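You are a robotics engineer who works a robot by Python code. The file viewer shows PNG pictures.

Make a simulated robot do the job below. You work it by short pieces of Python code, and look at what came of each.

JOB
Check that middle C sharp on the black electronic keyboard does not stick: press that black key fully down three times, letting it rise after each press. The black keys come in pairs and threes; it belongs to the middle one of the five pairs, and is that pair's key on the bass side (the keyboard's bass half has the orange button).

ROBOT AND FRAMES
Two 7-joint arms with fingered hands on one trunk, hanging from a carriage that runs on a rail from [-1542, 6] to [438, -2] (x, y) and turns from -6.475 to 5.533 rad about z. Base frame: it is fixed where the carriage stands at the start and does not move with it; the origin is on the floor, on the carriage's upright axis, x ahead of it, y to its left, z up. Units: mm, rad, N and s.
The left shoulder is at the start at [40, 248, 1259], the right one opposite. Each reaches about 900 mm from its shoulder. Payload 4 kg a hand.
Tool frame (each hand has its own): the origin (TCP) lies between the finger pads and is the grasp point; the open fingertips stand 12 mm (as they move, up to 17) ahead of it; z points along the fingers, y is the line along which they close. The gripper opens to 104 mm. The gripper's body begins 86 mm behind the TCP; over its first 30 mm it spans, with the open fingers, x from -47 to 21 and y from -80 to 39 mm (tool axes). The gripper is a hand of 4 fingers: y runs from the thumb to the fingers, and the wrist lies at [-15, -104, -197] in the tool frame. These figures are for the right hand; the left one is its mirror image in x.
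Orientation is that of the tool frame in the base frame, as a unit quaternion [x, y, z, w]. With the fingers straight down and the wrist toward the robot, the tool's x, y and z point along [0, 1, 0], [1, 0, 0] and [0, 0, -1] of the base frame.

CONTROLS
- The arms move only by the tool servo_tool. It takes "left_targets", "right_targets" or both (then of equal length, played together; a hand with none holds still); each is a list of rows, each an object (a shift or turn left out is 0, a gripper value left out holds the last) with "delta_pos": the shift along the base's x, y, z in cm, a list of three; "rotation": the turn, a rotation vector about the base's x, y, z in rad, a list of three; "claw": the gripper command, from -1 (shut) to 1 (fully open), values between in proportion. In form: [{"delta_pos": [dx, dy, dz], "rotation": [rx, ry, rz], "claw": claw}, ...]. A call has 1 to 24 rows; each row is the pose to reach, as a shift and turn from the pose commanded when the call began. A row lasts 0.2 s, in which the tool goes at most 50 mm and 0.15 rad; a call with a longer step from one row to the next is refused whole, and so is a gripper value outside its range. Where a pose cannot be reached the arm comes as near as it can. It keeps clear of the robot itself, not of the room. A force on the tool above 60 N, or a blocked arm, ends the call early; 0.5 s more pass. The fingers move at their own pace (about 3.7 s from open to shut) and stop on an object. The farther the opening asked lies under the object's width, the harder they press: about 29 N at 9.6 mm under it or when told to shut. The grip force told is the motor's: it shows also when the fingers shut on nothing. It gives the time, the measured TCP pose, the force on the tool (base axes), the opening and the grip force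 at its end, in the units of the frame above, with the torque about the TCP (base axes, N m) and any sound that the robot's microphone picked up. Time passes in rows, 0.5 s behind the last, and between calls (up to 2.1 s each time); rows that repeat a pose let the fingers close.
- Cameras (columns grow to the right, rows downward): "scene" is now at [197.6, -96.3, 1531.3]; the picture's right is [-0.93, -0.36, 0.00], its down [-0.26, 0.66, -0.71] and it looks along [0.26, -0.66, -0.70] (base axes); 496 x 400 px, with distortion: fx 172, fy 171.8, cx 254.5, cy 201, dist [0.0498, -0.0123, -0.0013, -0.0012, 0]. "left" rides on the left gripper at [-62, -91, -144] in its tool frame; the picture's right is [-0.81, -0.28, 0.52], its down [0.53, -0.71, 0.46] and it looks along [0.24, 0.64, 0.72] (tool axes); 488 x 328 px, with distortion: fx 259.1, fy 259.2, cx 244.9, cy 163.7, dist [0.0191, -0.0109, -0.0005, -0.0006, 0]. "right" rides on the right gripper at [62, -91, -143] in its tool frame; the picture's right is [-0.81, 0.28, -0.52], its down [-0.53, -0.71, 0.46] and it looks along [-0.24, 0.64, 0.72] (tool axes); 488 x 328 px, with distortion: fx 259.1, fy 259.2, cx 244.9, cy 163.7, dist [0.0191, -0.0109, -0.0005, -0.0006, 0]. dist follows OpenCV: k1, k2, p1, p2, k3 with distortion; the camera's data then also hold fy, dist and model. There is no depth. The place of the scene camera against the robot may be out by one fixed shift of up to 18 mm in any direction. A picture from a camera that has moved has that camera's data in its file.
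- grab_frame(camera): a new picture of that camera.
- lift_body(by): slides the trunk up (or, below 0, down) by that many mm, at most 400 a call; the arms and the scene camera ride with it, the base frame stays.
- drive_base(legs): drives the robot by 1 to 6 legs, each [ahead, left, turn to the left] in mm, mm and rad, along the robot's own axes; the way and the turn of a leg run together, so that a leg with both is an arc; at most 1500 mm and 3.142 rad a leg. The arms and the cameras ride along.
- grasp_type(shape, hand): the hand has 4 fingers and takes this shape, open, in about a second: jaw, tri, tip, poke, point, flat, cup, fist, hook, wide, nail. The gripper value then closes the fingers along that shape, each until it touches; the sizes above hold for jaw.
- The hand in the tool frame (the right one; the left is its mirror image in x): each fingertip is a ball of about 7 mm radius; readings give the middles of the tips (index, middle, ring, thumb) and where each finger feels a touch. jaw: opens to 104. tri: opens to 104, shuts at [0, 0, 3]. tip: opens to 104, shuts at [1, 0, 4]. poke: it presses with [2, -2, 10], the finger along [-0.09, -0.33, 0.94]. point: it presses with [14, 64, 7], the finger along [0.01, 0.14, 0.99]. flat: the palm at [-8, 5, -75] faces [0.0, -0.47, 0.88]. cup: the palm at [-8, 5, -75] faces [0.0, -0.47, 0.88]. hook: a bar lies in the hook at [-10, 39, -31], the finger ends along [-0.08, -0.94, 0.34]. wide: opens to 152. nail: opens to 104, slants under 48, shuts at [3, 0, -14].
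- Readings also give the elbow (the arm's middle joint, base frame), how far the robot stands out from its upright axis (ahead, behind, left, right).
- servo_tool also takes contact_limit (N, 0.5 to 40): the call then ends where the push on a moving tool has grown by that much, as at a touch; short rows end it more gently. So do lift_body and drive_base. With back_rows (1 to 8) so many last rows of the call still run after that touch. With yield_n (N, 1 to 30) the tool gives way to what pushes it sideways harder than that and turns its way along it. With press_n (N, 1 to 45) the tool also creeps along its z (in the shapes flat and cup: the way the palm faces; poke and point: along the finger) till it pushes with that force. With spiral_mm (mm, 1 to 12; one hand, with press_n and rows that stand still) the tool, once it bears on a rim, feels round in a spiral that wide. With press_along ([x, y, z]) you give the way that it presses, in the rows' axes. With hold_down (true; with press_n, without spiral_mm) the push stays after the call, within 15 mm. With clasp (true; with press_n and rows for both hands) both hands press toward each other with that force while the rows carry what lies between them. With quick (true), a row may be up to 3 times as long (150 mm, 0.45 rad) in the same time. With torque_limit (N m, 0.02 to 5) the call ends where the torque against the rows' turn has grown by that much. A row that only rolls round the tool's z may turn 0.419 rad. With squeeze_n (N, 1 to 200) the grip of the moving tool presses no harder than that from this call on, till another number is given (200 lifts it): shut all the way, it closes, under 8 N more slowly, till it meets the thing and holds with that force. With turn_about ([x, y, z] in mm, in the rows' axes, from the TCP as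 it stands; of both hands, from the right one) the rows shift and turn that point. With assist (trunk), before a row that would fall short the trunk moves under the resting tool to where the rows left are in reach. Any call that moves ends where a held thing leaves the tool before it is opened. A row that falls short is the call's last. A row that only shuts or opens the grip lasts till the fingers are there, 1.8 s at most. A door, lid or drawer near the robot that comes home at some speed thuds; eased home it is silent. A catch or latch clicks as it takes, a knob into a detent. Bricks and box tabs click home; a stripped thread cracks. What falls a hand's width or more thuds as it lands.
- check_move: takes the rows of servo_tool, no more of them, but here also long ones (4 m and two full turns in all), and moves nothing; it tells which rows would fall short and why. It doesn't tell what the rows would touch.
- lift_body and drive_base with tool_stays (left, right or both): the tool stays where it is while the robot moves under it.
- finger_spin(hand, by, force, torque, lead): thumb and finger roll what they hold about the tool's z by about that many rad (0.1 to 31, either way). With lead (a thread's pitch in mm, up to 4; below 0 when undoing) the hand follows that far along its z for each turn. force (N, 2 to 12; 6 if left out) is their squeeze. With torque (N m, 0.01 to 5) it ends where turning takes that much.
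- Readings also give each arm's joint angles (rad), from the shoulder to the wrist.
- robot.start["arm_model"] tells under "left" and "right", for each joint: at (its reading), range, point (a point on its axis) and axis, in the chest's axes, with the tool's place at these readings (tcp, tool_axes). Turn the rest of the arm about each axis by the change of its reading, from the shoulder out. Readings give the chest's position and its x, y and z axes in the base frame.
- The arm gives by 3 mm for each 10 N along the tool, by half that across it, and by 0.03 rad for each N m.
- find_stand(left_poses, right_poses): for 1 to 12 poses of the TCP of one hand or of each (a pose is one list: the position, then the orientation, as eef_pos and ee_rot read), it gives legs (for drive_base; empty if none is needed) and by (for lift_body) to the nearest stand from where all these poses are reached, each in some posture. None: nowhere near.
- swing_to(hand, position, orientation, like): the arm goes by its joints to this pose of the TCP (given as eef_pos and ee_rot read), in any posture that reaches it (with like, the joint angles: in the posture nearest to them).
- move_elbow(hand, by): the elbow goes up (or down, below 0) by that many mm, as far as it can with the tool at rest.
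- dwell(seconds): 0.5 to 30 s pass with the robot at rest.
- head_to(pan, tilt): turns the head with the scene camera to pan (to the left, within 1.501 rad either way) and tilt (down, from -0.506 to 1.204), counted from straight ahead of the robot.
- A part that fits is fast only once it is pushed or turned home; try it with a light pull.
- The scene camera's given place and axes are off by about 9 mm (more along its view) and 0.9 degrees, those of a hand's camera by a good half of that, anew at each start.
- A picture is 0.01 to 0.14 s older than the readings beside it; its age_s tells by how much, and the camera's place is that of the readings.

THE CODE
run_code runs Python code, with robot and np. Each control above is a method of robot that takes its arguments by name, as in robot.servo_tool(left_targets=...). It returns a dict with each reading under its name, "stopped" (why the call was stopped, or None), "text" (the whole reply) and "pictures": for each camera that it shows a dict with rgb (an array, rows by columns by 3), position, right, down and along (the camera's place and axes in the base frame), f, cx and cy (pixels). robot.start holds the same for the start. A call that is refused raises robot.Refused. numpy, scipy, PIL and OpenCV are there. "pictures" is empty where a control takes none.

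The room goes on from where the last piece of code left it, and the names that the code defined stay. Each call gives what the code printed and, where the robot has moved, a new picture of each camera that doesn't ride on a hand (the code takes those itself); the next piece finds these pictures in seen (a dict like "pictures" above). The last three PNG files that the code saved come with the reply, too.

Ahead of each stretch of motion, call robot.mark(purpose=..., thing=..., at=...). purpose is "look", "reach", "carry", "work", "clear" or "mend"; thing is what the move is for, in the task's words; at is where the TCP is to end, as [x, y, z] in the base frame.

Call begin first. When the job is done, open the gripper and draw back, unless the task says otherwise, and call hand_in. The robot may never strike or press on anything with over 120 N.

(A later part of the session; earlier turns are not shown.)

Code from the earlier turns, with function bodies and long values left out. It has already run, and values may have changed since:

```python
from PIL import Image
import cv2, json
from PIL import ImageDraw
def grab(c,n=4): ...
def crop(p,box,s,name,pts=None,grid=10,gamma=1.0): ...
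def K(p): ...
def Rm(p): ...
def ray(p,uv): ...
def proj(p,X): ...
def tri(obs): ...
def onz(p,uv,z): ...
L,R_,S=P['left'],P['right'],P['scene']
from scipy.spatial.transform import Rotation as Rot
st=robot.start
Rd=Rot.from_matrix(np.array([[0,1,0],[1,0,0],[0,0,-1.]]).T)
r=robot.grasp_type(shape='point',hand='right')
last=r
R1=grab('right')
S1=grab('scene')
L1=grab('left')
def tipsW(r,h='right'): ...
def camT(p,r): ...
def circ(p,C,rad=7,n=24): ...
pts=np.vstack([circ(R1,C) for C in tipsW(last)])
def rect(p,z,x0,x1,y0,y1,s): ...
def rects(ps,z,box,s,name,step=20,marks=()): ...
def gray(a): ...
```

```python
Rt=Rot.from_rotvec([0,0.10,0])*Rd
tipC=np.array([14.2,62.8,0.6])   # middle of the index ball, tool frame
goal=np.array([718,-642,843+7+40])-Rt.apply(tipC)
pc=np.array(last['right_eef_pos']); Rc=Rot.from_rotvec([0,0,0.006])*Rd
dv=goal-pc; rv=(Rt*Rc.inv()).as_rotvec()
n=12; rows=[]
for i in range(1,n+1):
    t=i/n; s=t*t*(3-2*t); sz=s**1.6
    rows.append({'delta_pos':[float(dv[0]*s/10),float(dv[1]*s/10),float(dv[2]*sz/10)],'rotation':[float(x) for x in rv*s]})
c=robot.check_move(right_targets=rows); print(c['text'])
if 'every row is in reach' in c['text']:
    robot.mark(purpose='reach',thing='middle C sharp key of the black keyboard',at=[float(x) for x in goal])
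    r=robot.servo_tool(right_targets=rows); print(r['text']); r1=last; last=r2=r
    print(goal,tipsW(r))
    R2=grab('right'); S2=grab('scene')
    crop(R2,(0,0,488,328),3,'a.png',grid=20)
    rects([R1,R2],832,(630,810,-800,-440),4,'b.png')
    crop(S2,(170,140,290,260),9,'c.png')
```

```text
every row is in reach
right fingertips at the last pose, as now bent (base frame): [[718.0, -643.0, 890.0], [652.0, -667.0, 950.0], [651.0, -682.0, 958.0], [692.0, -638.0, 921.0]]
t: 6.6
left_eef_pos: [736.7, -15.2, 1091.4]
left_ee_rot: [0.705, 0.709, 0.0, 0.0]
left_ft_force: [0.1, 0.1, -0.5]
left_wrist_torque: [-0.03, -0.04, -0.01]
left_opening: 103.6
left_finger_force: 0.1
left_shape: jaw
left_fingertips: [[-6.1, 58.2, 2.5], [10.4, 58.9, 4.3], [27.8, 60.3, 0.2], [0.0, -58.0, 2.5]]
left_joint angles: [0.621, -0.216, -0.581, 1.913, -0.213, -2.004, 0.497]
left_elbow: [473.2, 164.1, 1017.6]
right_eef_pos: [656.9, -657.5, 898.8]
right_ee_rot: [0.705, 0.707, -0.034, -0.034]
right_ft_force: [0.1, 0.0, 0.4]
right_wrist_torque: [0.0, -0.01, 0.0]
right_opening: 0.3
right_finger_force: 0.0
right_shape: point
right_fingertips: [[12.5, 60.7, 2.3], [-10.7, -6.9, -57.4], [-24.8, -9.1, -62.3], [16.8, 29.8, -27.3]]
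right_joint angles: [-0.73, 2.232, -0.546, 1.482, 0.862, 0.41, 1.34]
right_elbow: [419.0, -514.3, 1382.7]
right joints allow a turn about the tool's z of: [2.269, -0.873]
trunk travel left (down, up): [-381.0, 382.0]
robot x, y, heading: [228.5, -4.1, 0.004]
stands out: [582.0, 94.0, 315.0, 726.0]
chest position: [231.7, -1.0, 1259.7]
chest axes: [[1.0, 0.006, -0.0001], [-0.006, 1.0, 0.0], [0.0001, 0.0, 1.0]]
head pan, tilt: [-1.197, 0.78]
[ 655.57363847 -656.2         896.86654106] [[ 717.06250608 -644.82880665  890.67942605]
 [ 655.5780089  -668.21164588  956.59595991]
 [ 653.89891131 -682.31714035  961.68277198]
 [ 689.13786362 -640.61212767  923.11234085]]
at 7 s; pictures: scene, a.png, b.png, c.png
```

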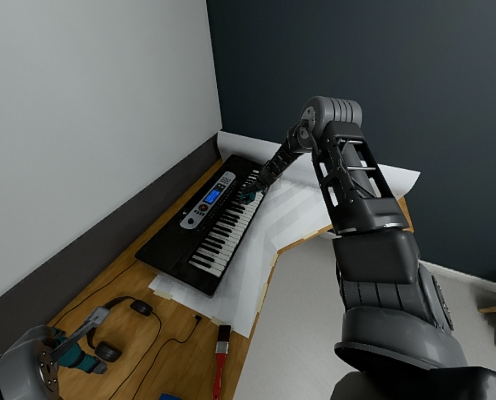

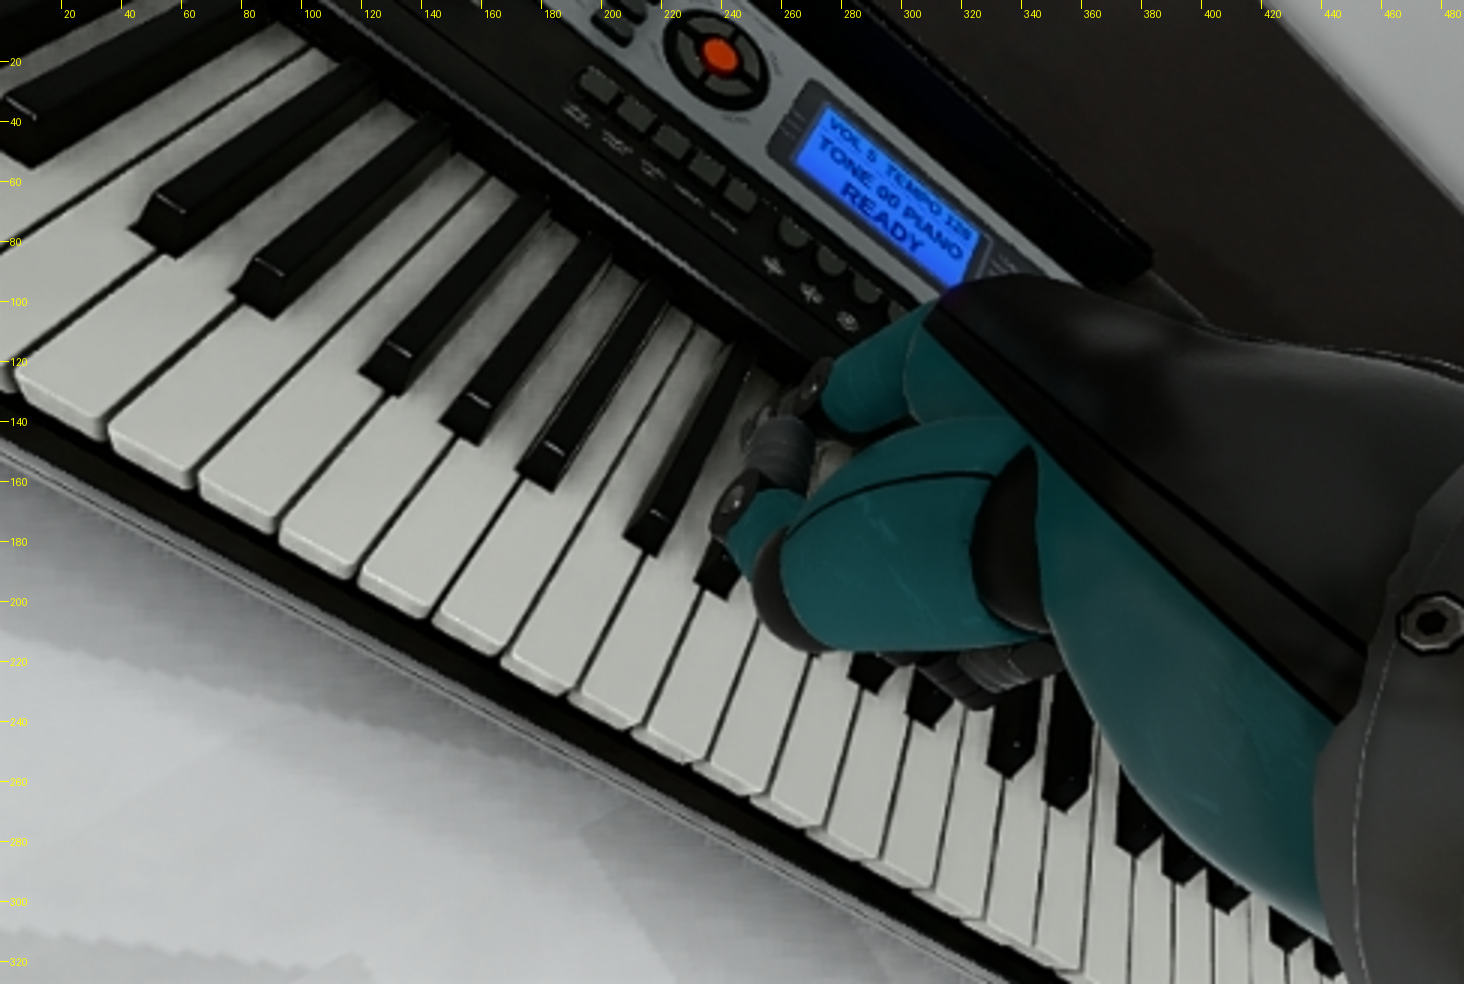

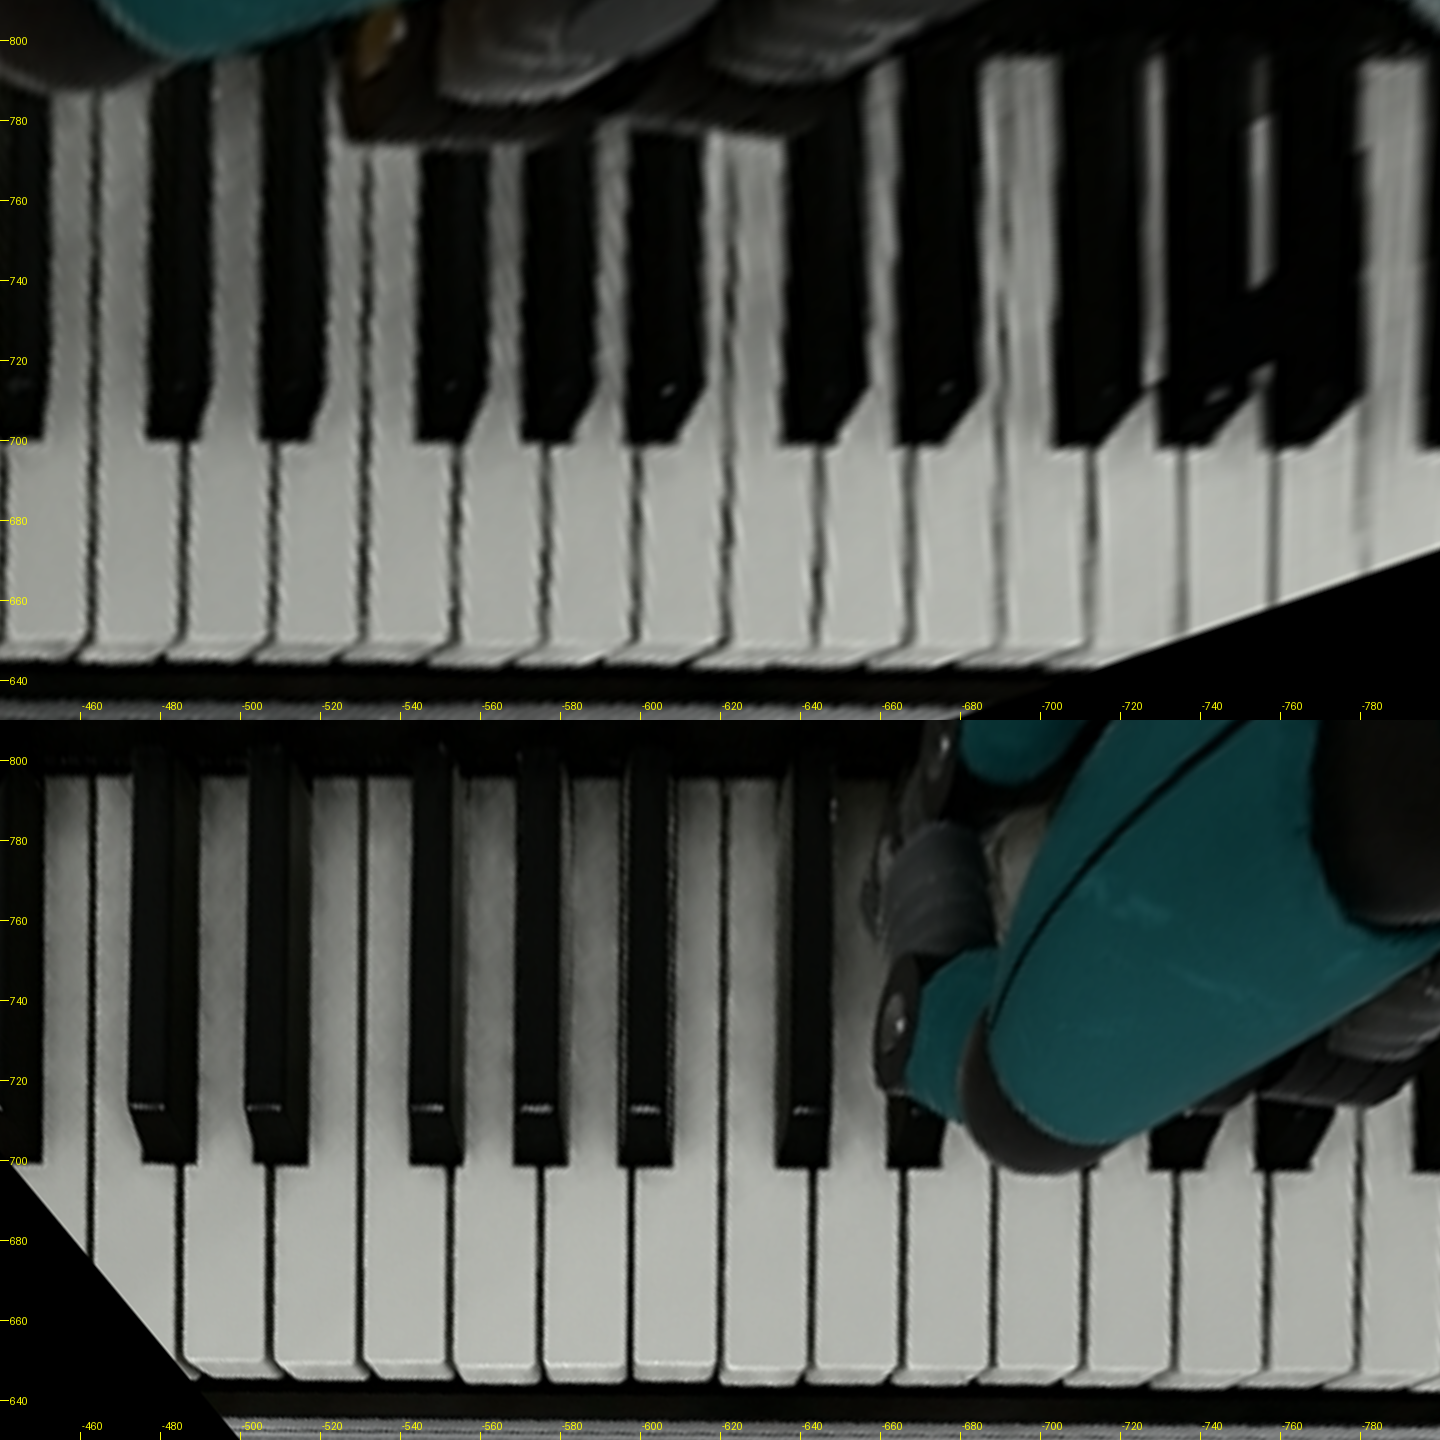

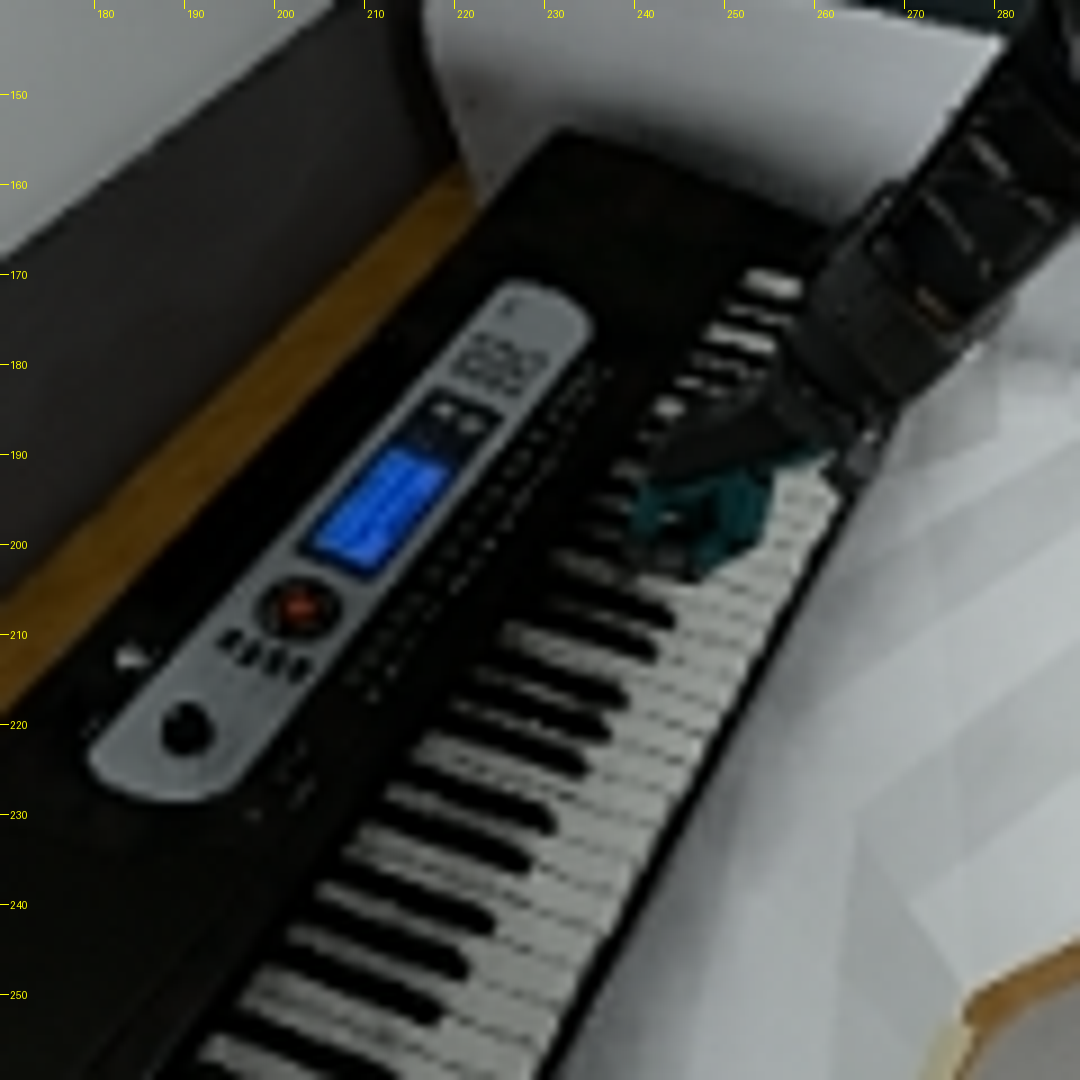

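```python
g=robot.grab_frame(camera='right'); print(g['text'])
print(camT(R2,r2))
T=tipsW(r2)
crop(R2,(200,105,290,200),12,'a.png',circ(R2,T[0]),gamma=0.55)
crop(R2,(235,120,280,165),24,'b.png',None,grid=5,gamma=0.55)
rects([R2],842,(690,760,-680,-590),14,'c.png',step=5,marks=[T[0]])
```

```text
taken
(array([  61.74292694,  -92.80642143, -144.14048395]), array([[-0.81135394,  0.27618468, -0.51513411],
       [-0.53192108, -0.71441995,  0.4546834 ],
       [-0.24241914,  0.64290986,  0.72654938]]))
at 7 s; pictures: a.png, b.png, c.png
```

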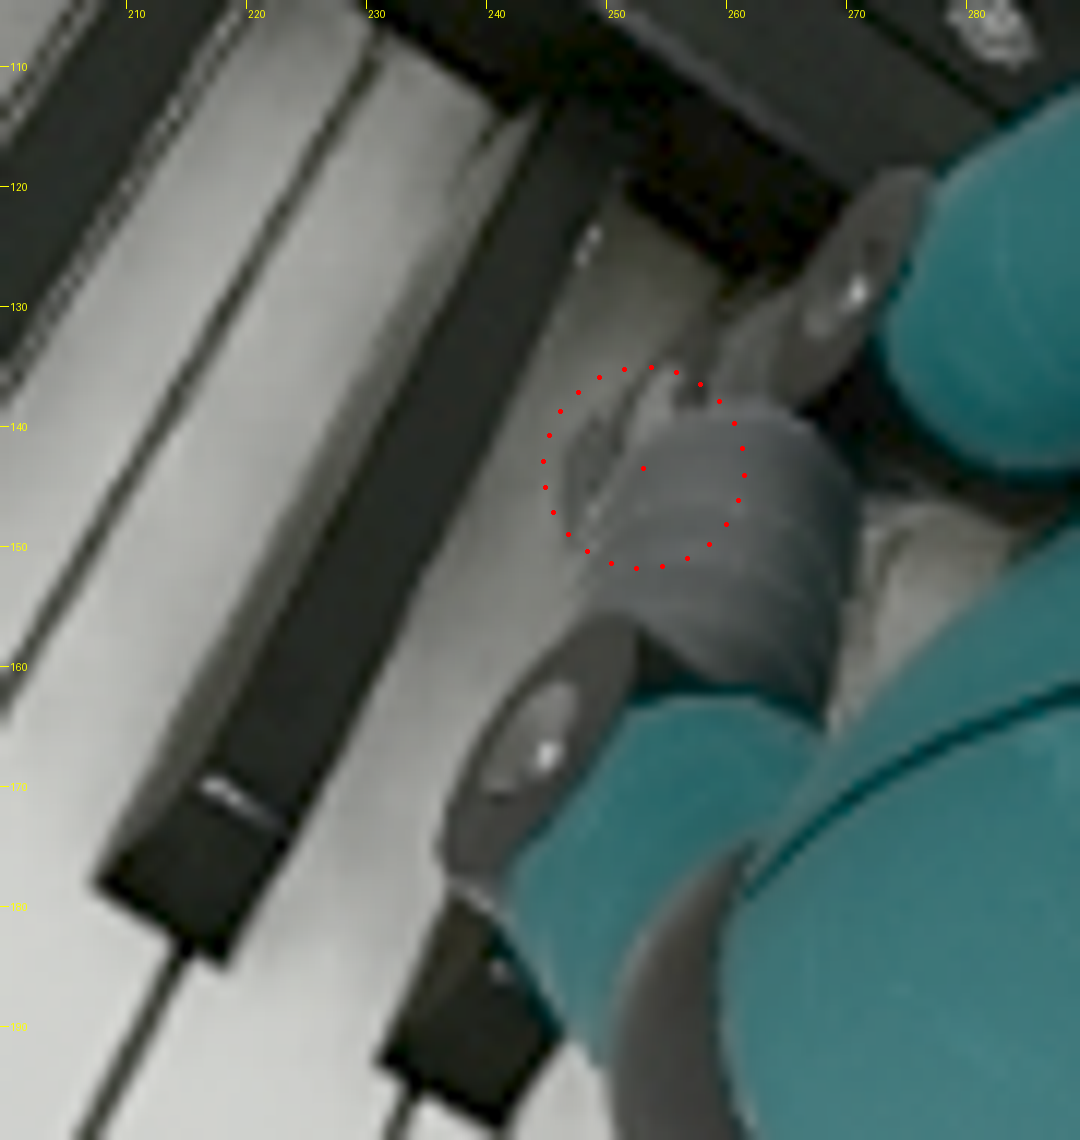

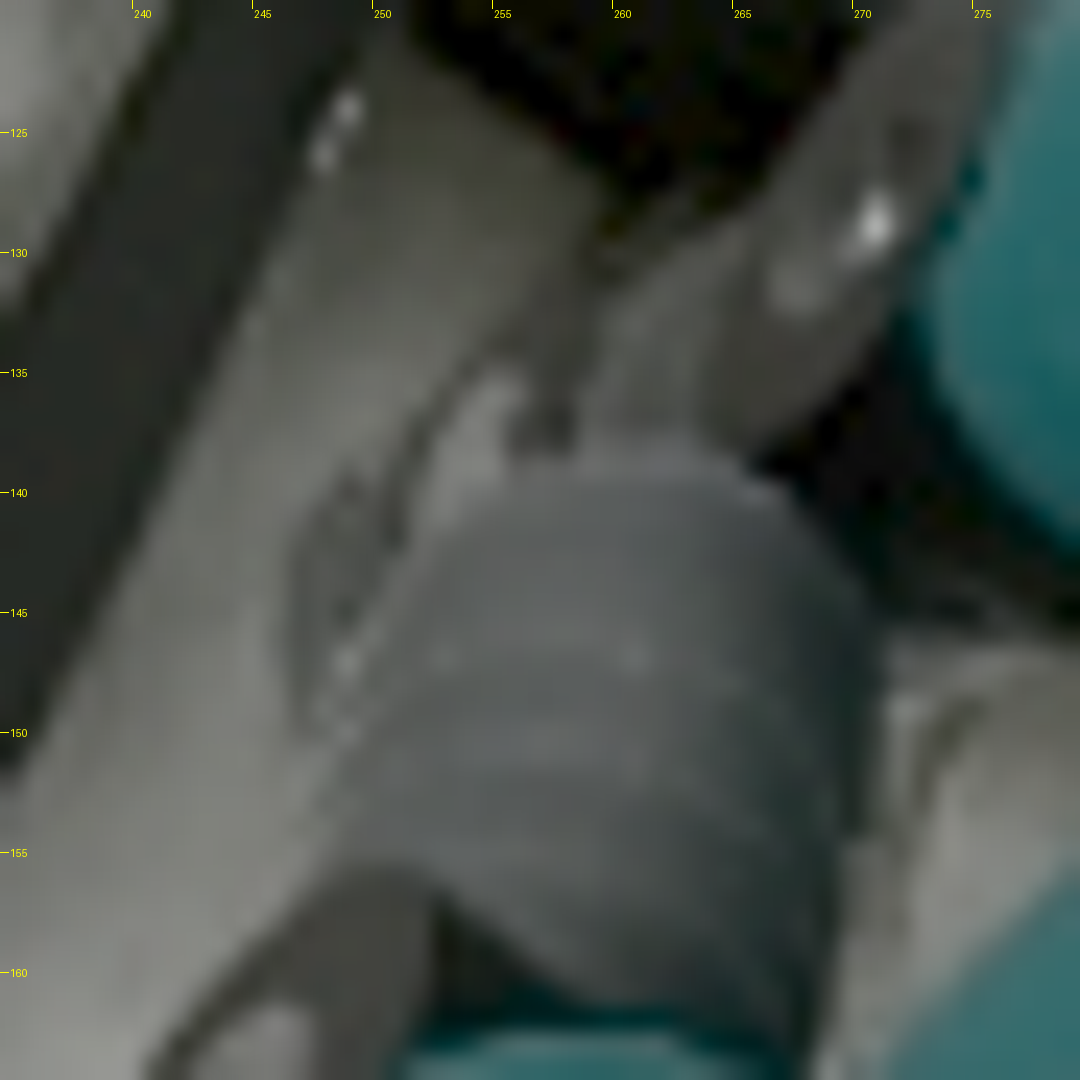

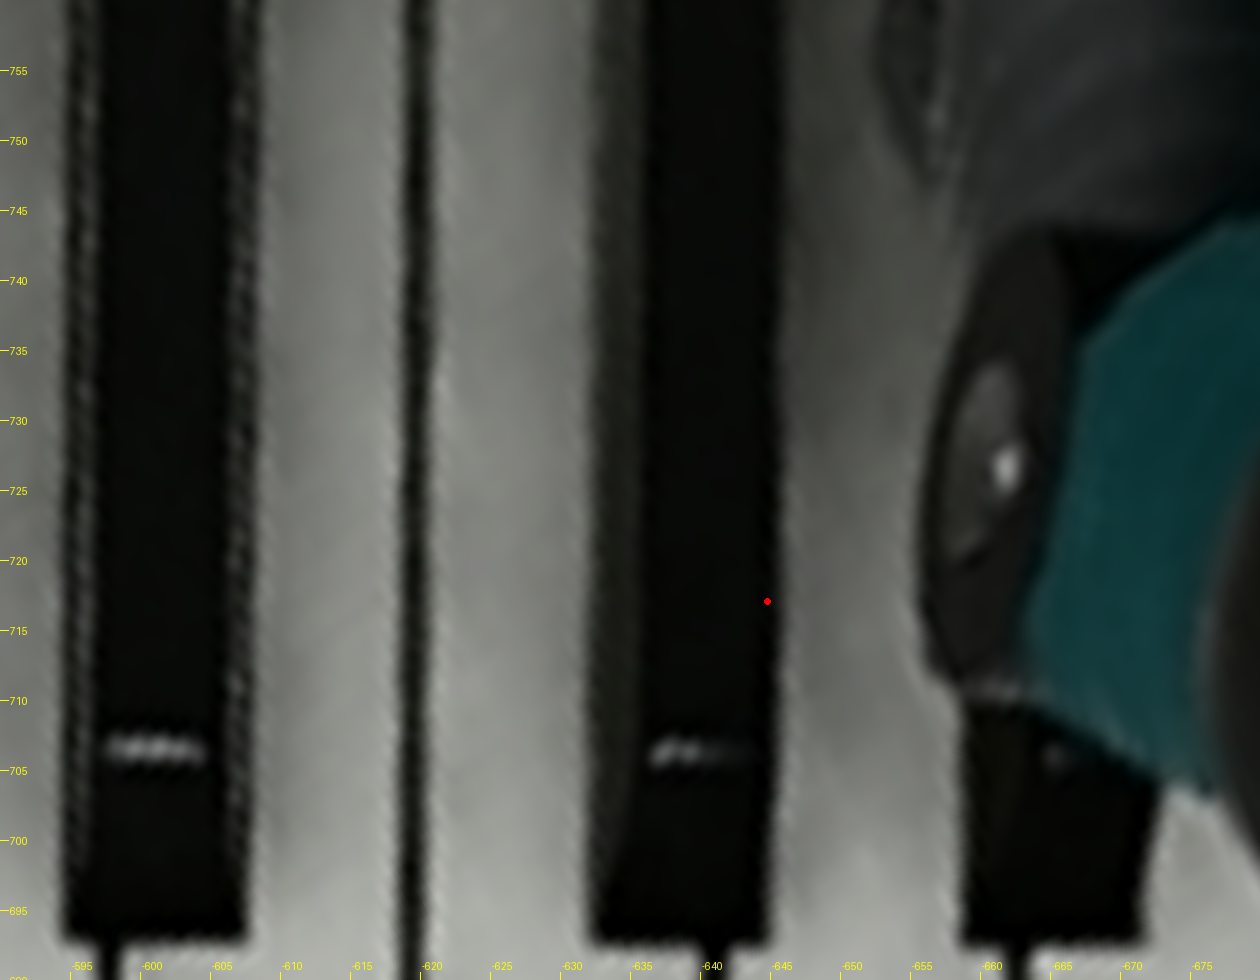

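```python
def line(d,n):
    return [{'delta_pos':[float(x)*(lambda t:t*t*(3-2*t))(i/n)/10 for x in d]} for i in range(1,n+1)]
d=np.array([1.0,4.2,-34.0])
robot.mark(purpose='reach',thing='middle C sharp key of the black keyboard',at=[float(x) for x in np.array(last['right_eef_pos'])+d])
last=r3=robot.servo_tool(right_targets=line(d,4))
def show(r):
    print(r['stopped']); print('\n'.join(l for l in r['text'].split('\n') if not l.startswith(('left','chest','head','stands','trunk','robot x')))); print('tip',tipsW(r)[0].round(1))
show(r3)
R3=grab('right'); T=tipsW(r3); print(camT(R3,r3))
crop(R3,(200,105,290,200),12,'a.png',circ(R3,T[0]),gamma=0.55)
rects([R2,R3],832,(630,810,-800,-440),4,'b.png')
rects([R3],842,(690,760,-680,-590),14,'c.png',step=5,marks=[T[0]])
```

```text
None
t: 7.7
right_eef_pos: [655.9, -652.9, 863.8]
right_ee_rot: [0.705, 0.707, -0.034, -0.034]
right_ft_force: [-0.1, 0.0, 0.4]
right_wrist_torque: [0.03, 0.0, 0.0]
right_opening: 0.3
right_finger_force: 0.1
right_shape: point
right_fingertips: [[12.5, 60.7, 2.3], [-10.7, -6.9, -57.4], [-24.8, -9.1, -62.3], [16.8, 29.8, -27.3]]
right_joint angles: [-0.813, 2.155, -0.442, 1.45, 0.853, 0.354, 1.299]
right_elbow: [415.8, -524.7, 1353.3]
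right joints allow a turn about the tool's z of: [2.094, -0.698]
tip [ 716.1 -640.2  855.7]
(array([  63.13877396,  -91.27441718, -142.88168529]), array([[-0.8115493 ,  0.27450504, -0.51587616],
       [-0.5311203 , -0.71466825,  0.4552098 ],
       [-0.24372043,  0.64332699,  0.72570522]]))
at 8 s; pictures: scene, a.png, b.png, c.png
```

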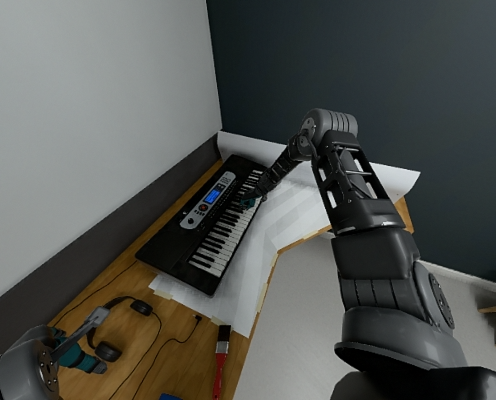

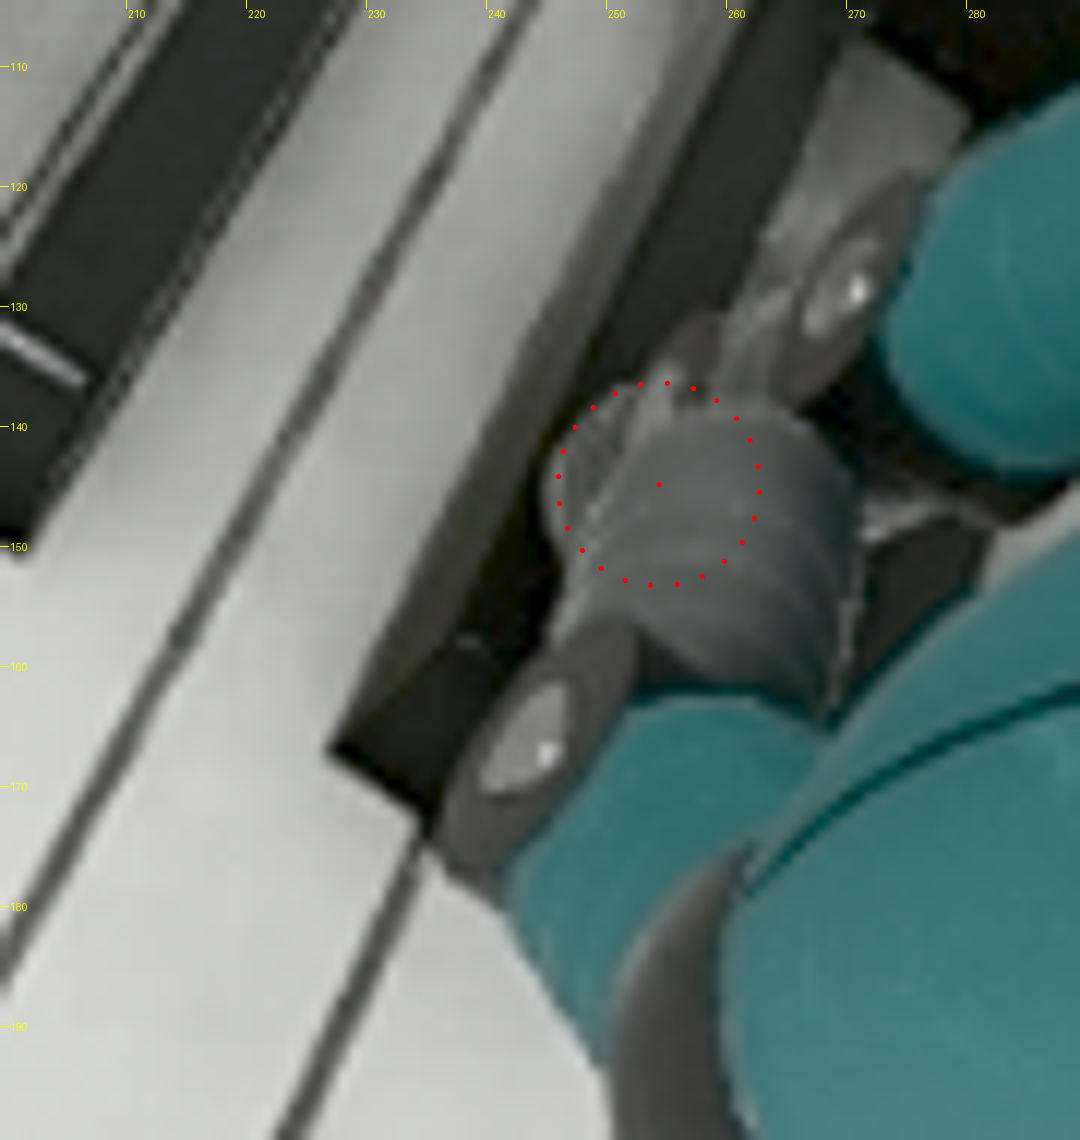

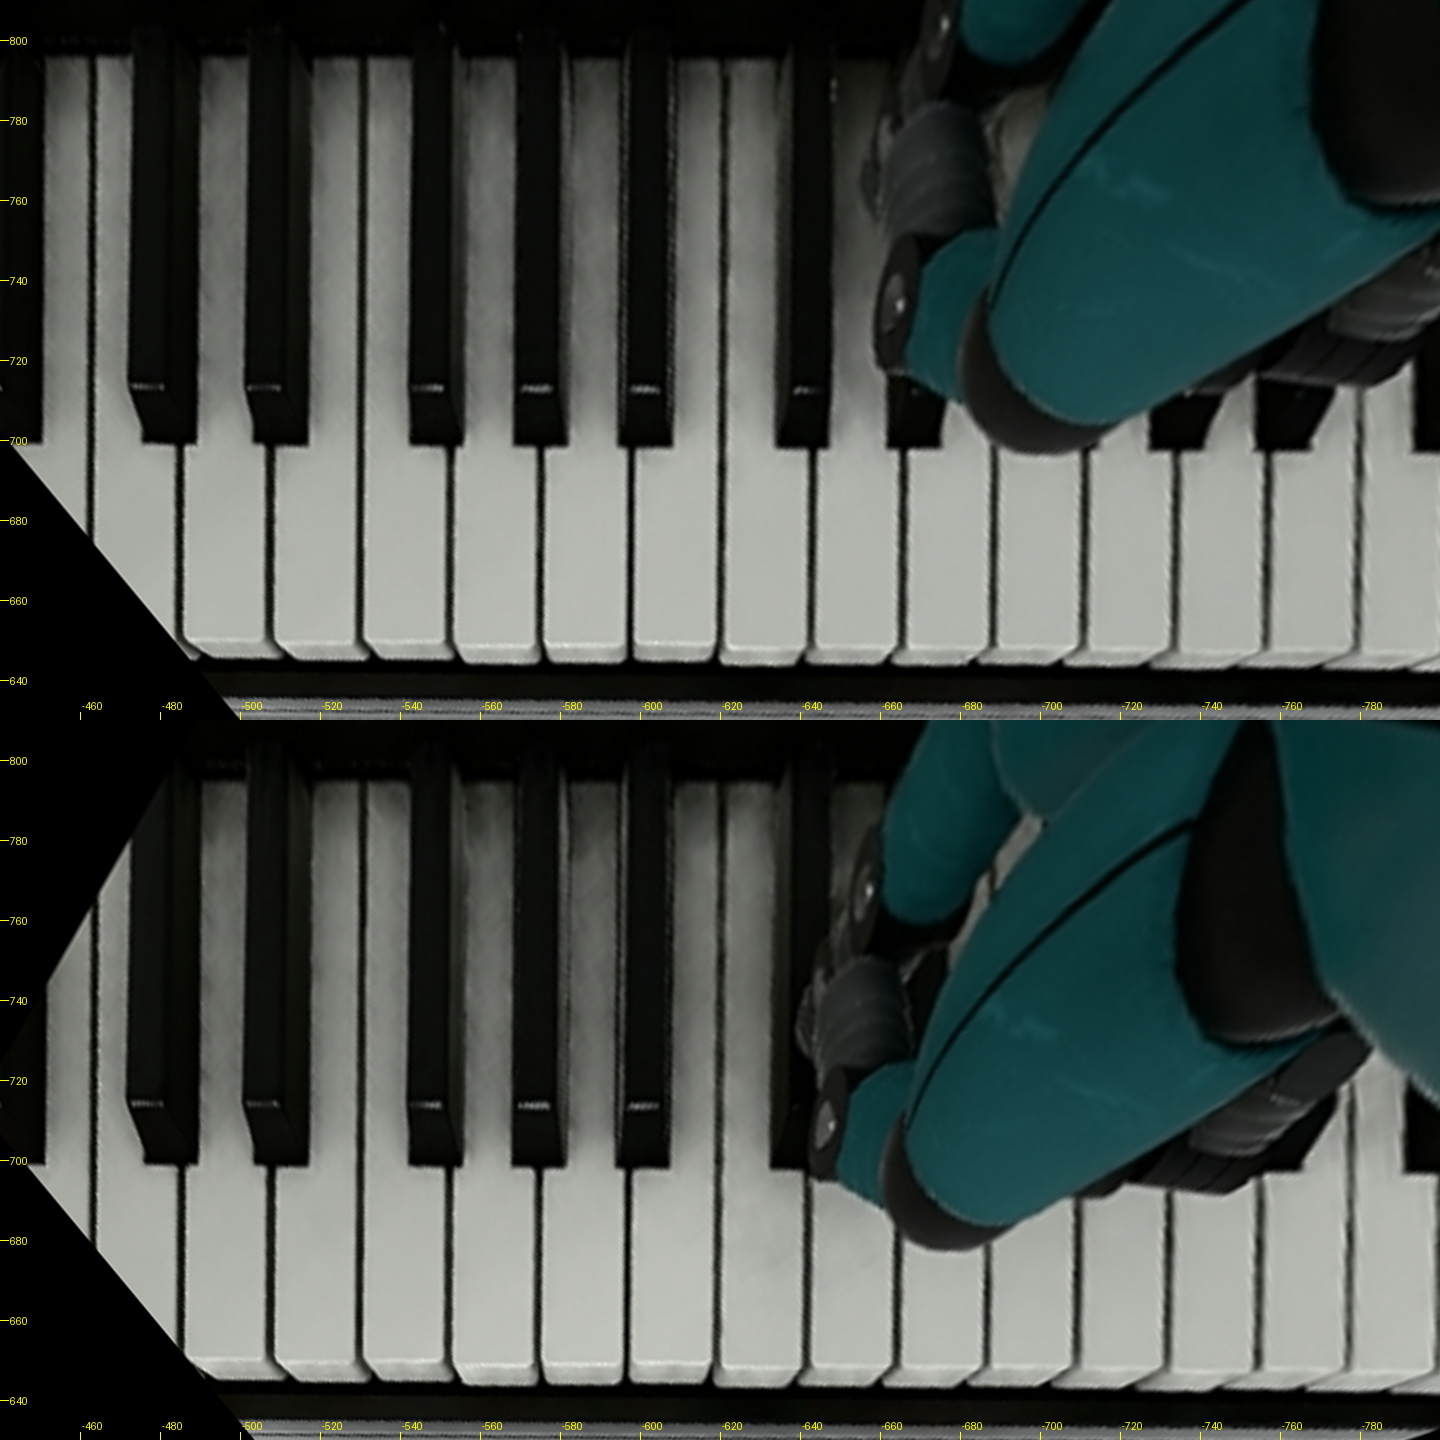

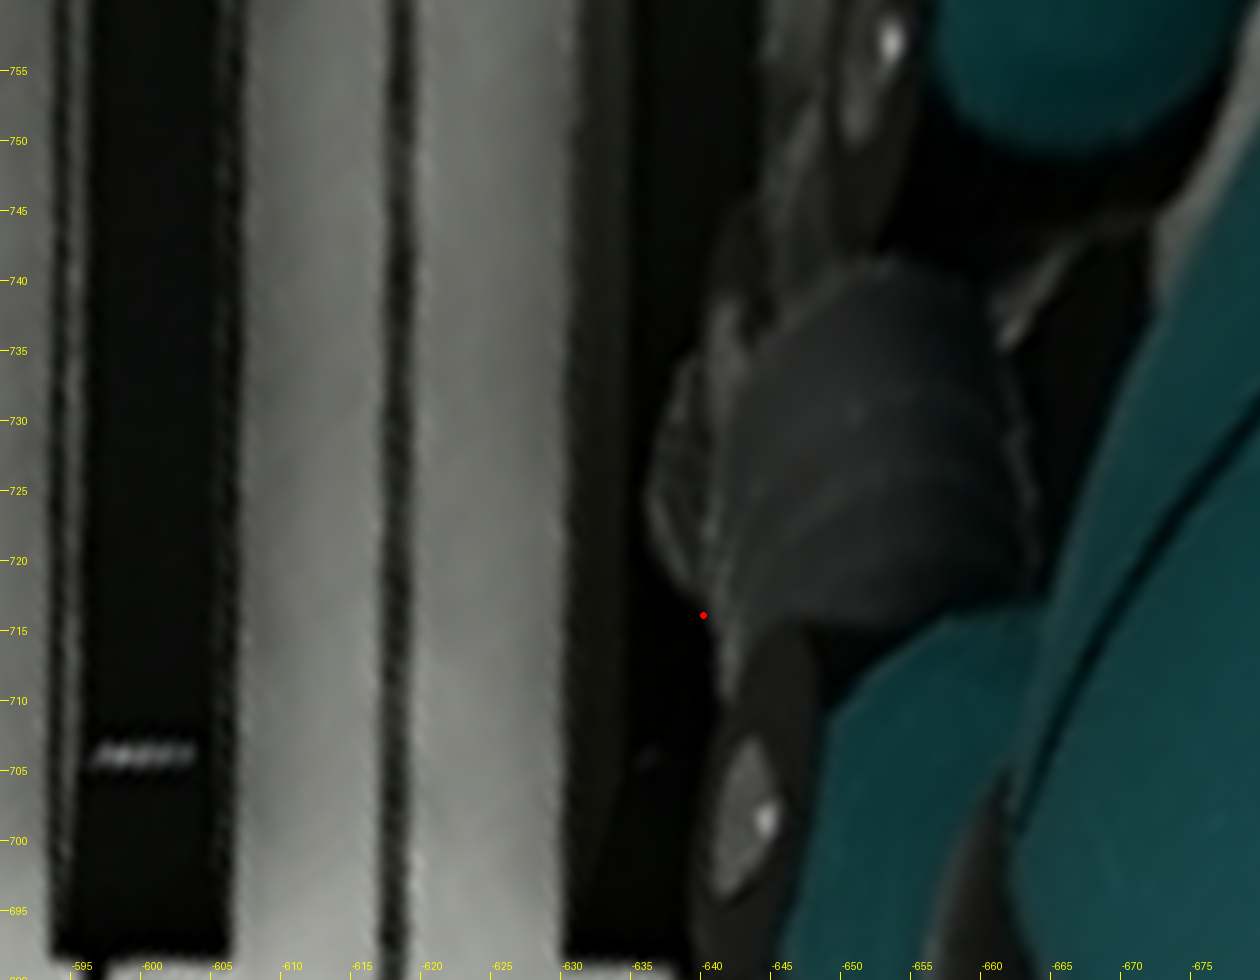

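```python
hover=np.array(r3['right_eef_pos'])
robot.mark(purpose='work',thing='middle C sharp key: first press',at=[float(x) for x in hover+[0,0,-18]])
deps=[3,6,8,10,11.5,13,14,15,16,17,18,19,20]
last=r4=robot.servo_tool(right_targets=[{'delta_pos':[0,0,-z/10]} for z in deps],contact_limit=4)
show(r4)
R4=grab('right'); T=tipsW(r4)
crop(R4,(0,0,488,328),3,'a.png',grid=20)
crop(R4,(200,105,290,200),12,'b.png',circ(R4,T[0]),gamma=0.55)
rects([R3,R4],831,(630,810,-740,-540),4,'c.png')
```

```text
stopped in row 10 (right hand): the force on the tool changed by as much as was asked; the commanded pose now lies on the row's line, as far along as the tool got
t: 10.3
right_eef_pos: [656.8, -653.7, 851.6]
right_ee_rot: [0.706, 0.707, -0.031, -0.033]
right_ft_force: [0.9, 0.4, 2.5]
right_wrist_torque: [0.02, -0.17, 0.0]
right_opening: 95.9
right_finger_force: 0.2
right_shape: point
right_fingertips: [[14.3, 63.1, -0.9], [-10.7, -6.9, -57.4], [-24.8, -9.1, -62.3], [16.8, 29.8, -27.3]]
right_touch: [[13.4, 68.4, 5.0], -, -, -]
right_joint angles: [-0.866, 2.119, -0.384, 1.419, 0.846, 0.344, 1.281]
right_elbow: [414.0, -532.8, 1342.2]
right joints allow a turn about the tool's z of: [1.92, -0.524]
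heard: click
stopped in row 10 (right hand): the force on the tool changed by as much as was asked; the commanded pose now lies on the row's line, as far along as the tool got
tip [ 719.7 -639.3  846.8]
at 10 s; pictures: scene, a.png, b.png, c.png
```

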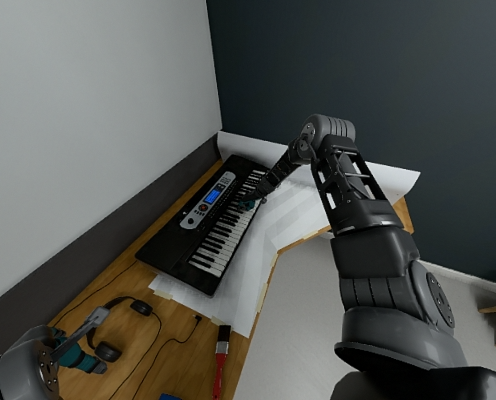

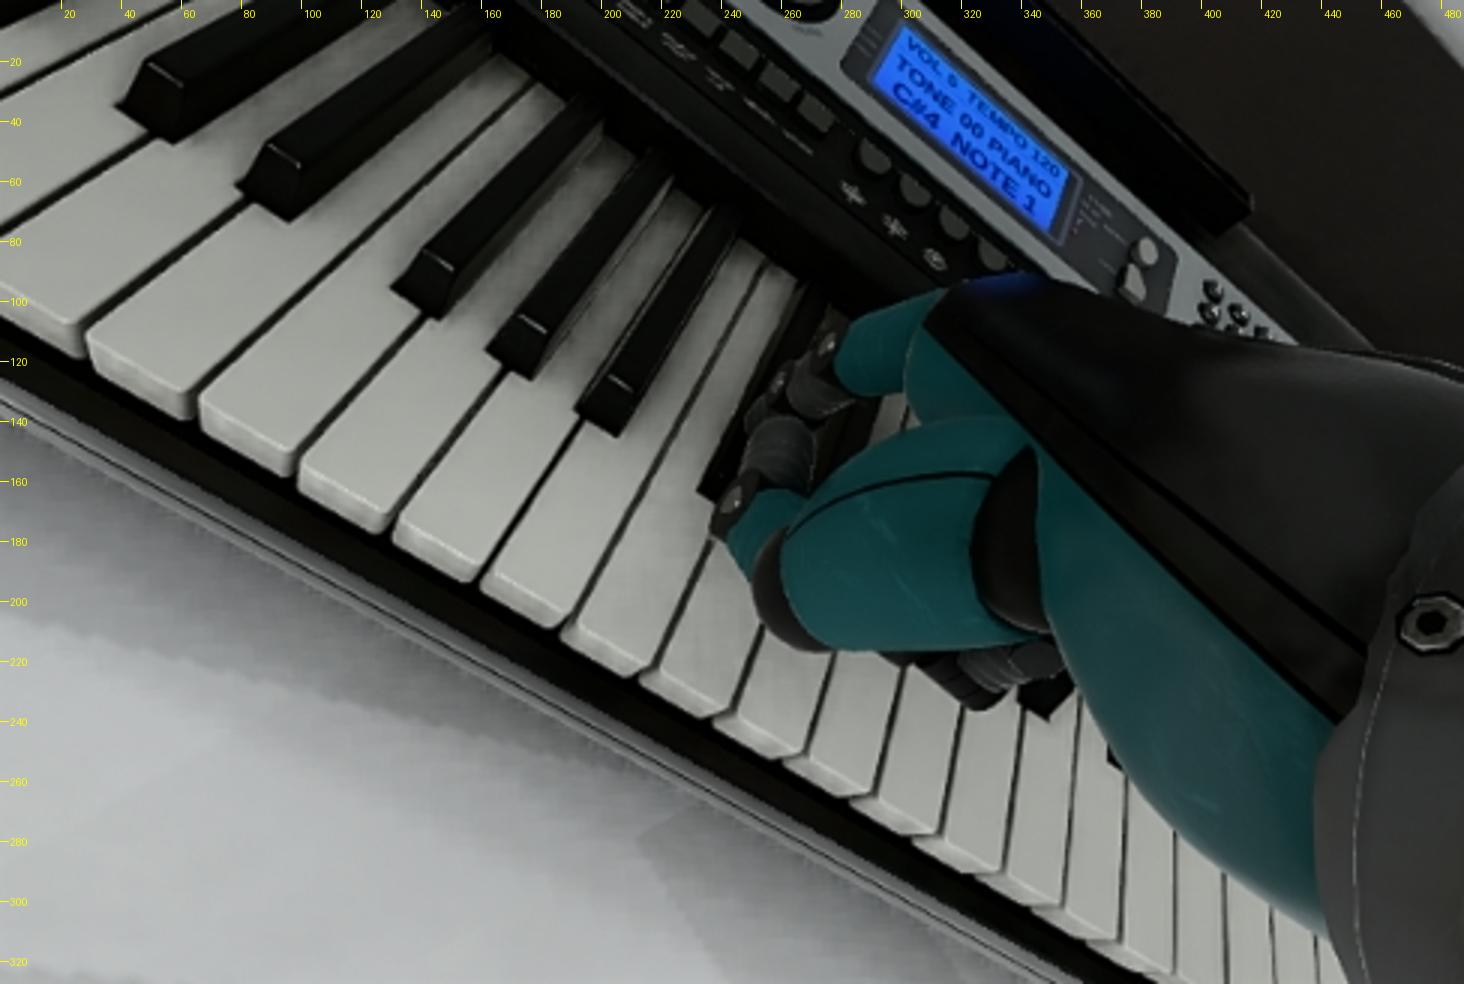

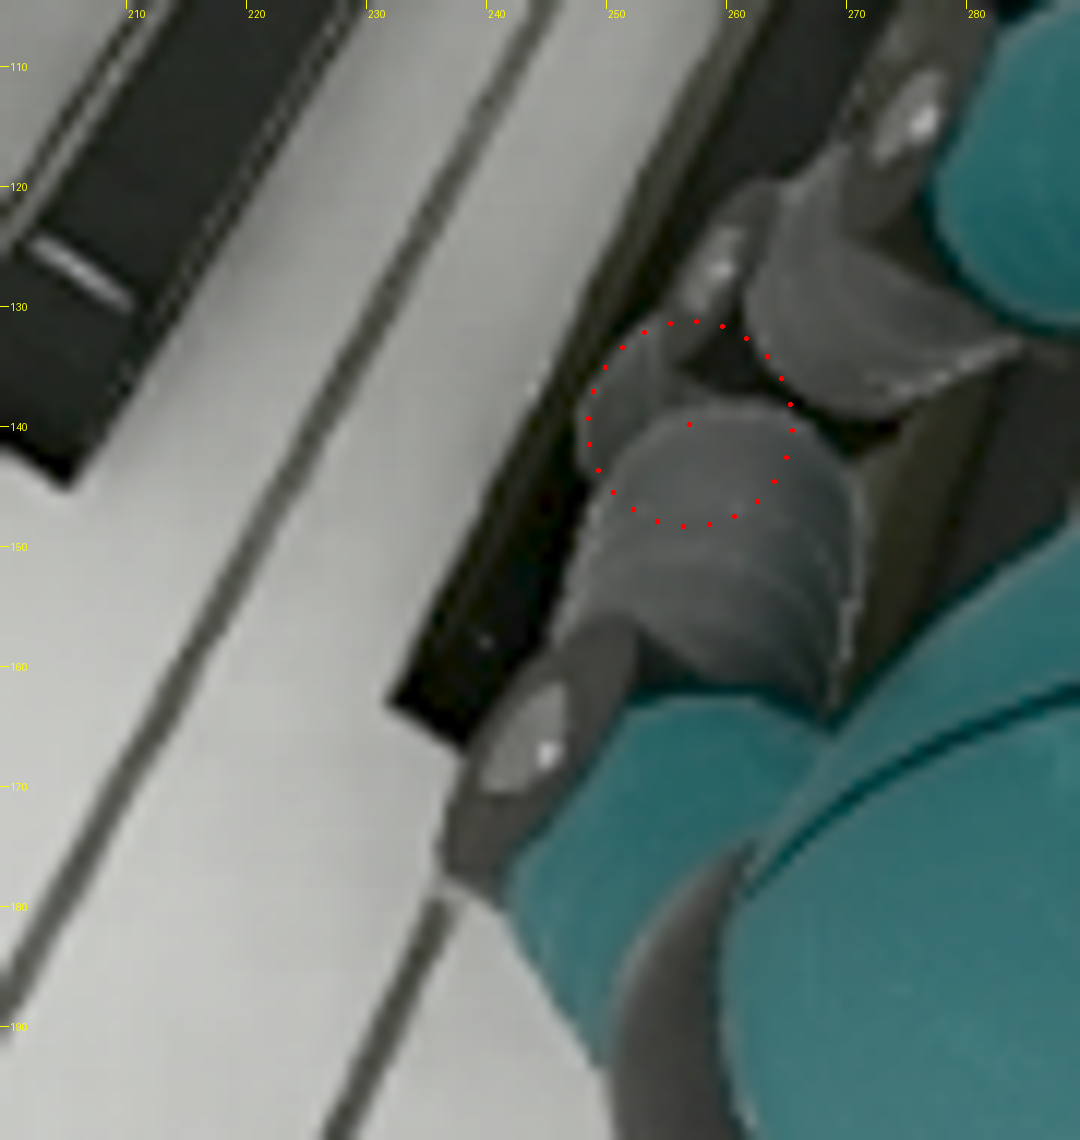

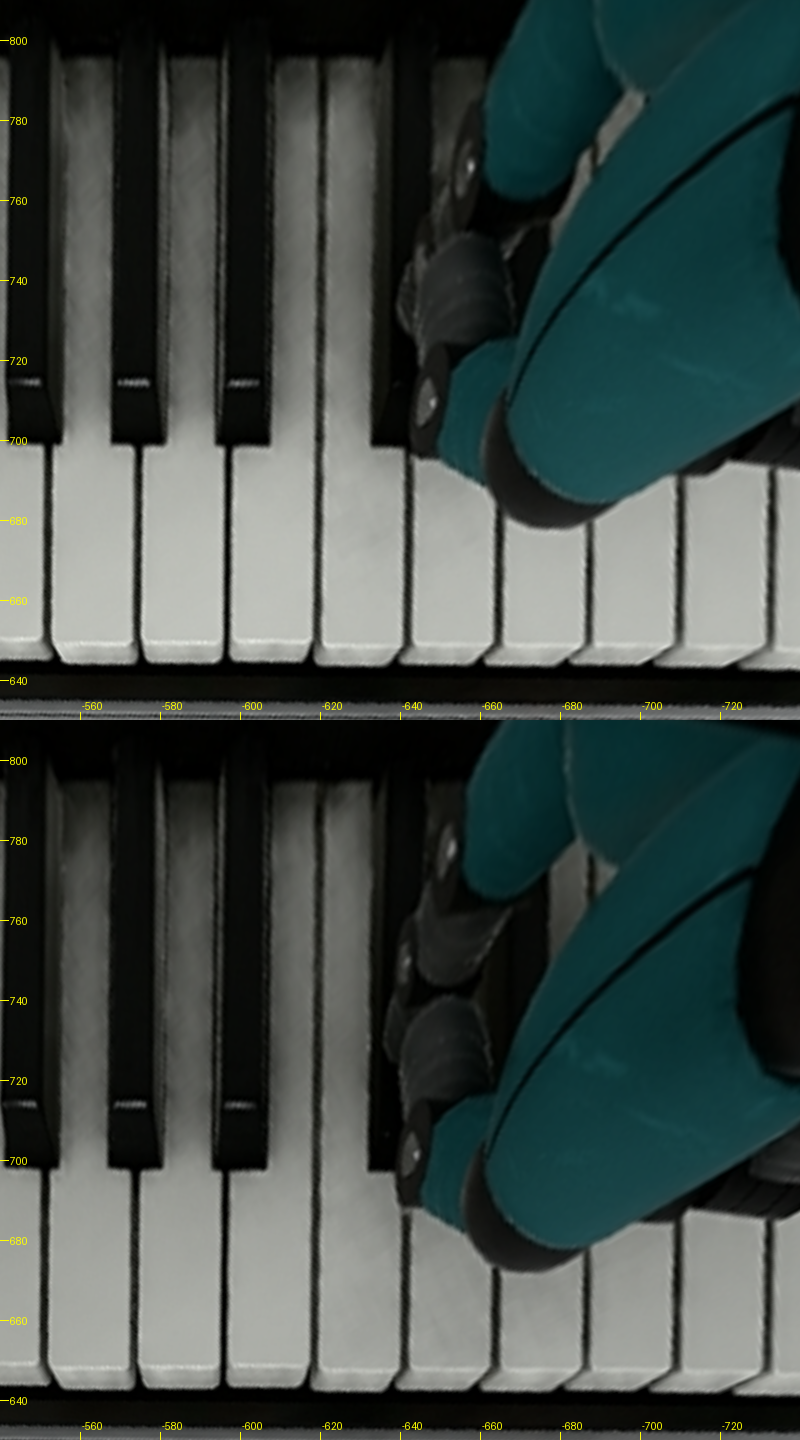

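```python
def gam(p,g=0.5):
    q=dict(p); q['rgb']=(255*(p['rgb']/255.)**g).astype(np.uint8); return q
R4=grab('right',12)
def side(ps,name,z=831,box=(685,805,-655,-585),s=7):
    ims=[]
    for p in ps:
        rects([gam(p)],z,box,s,name,step=10); ims.append(np.array(Image.open(name)))
    Image.fromarray(np.hstack(ims)).save(name)
side([R2,R3,R4],'a.png')
print(R3['position'],R4['position'])
```

```text
[ 578.6 -590.  1014.8] [ 578.5 -590.7 1000.8]
at 10 s; pictures: a.png
```

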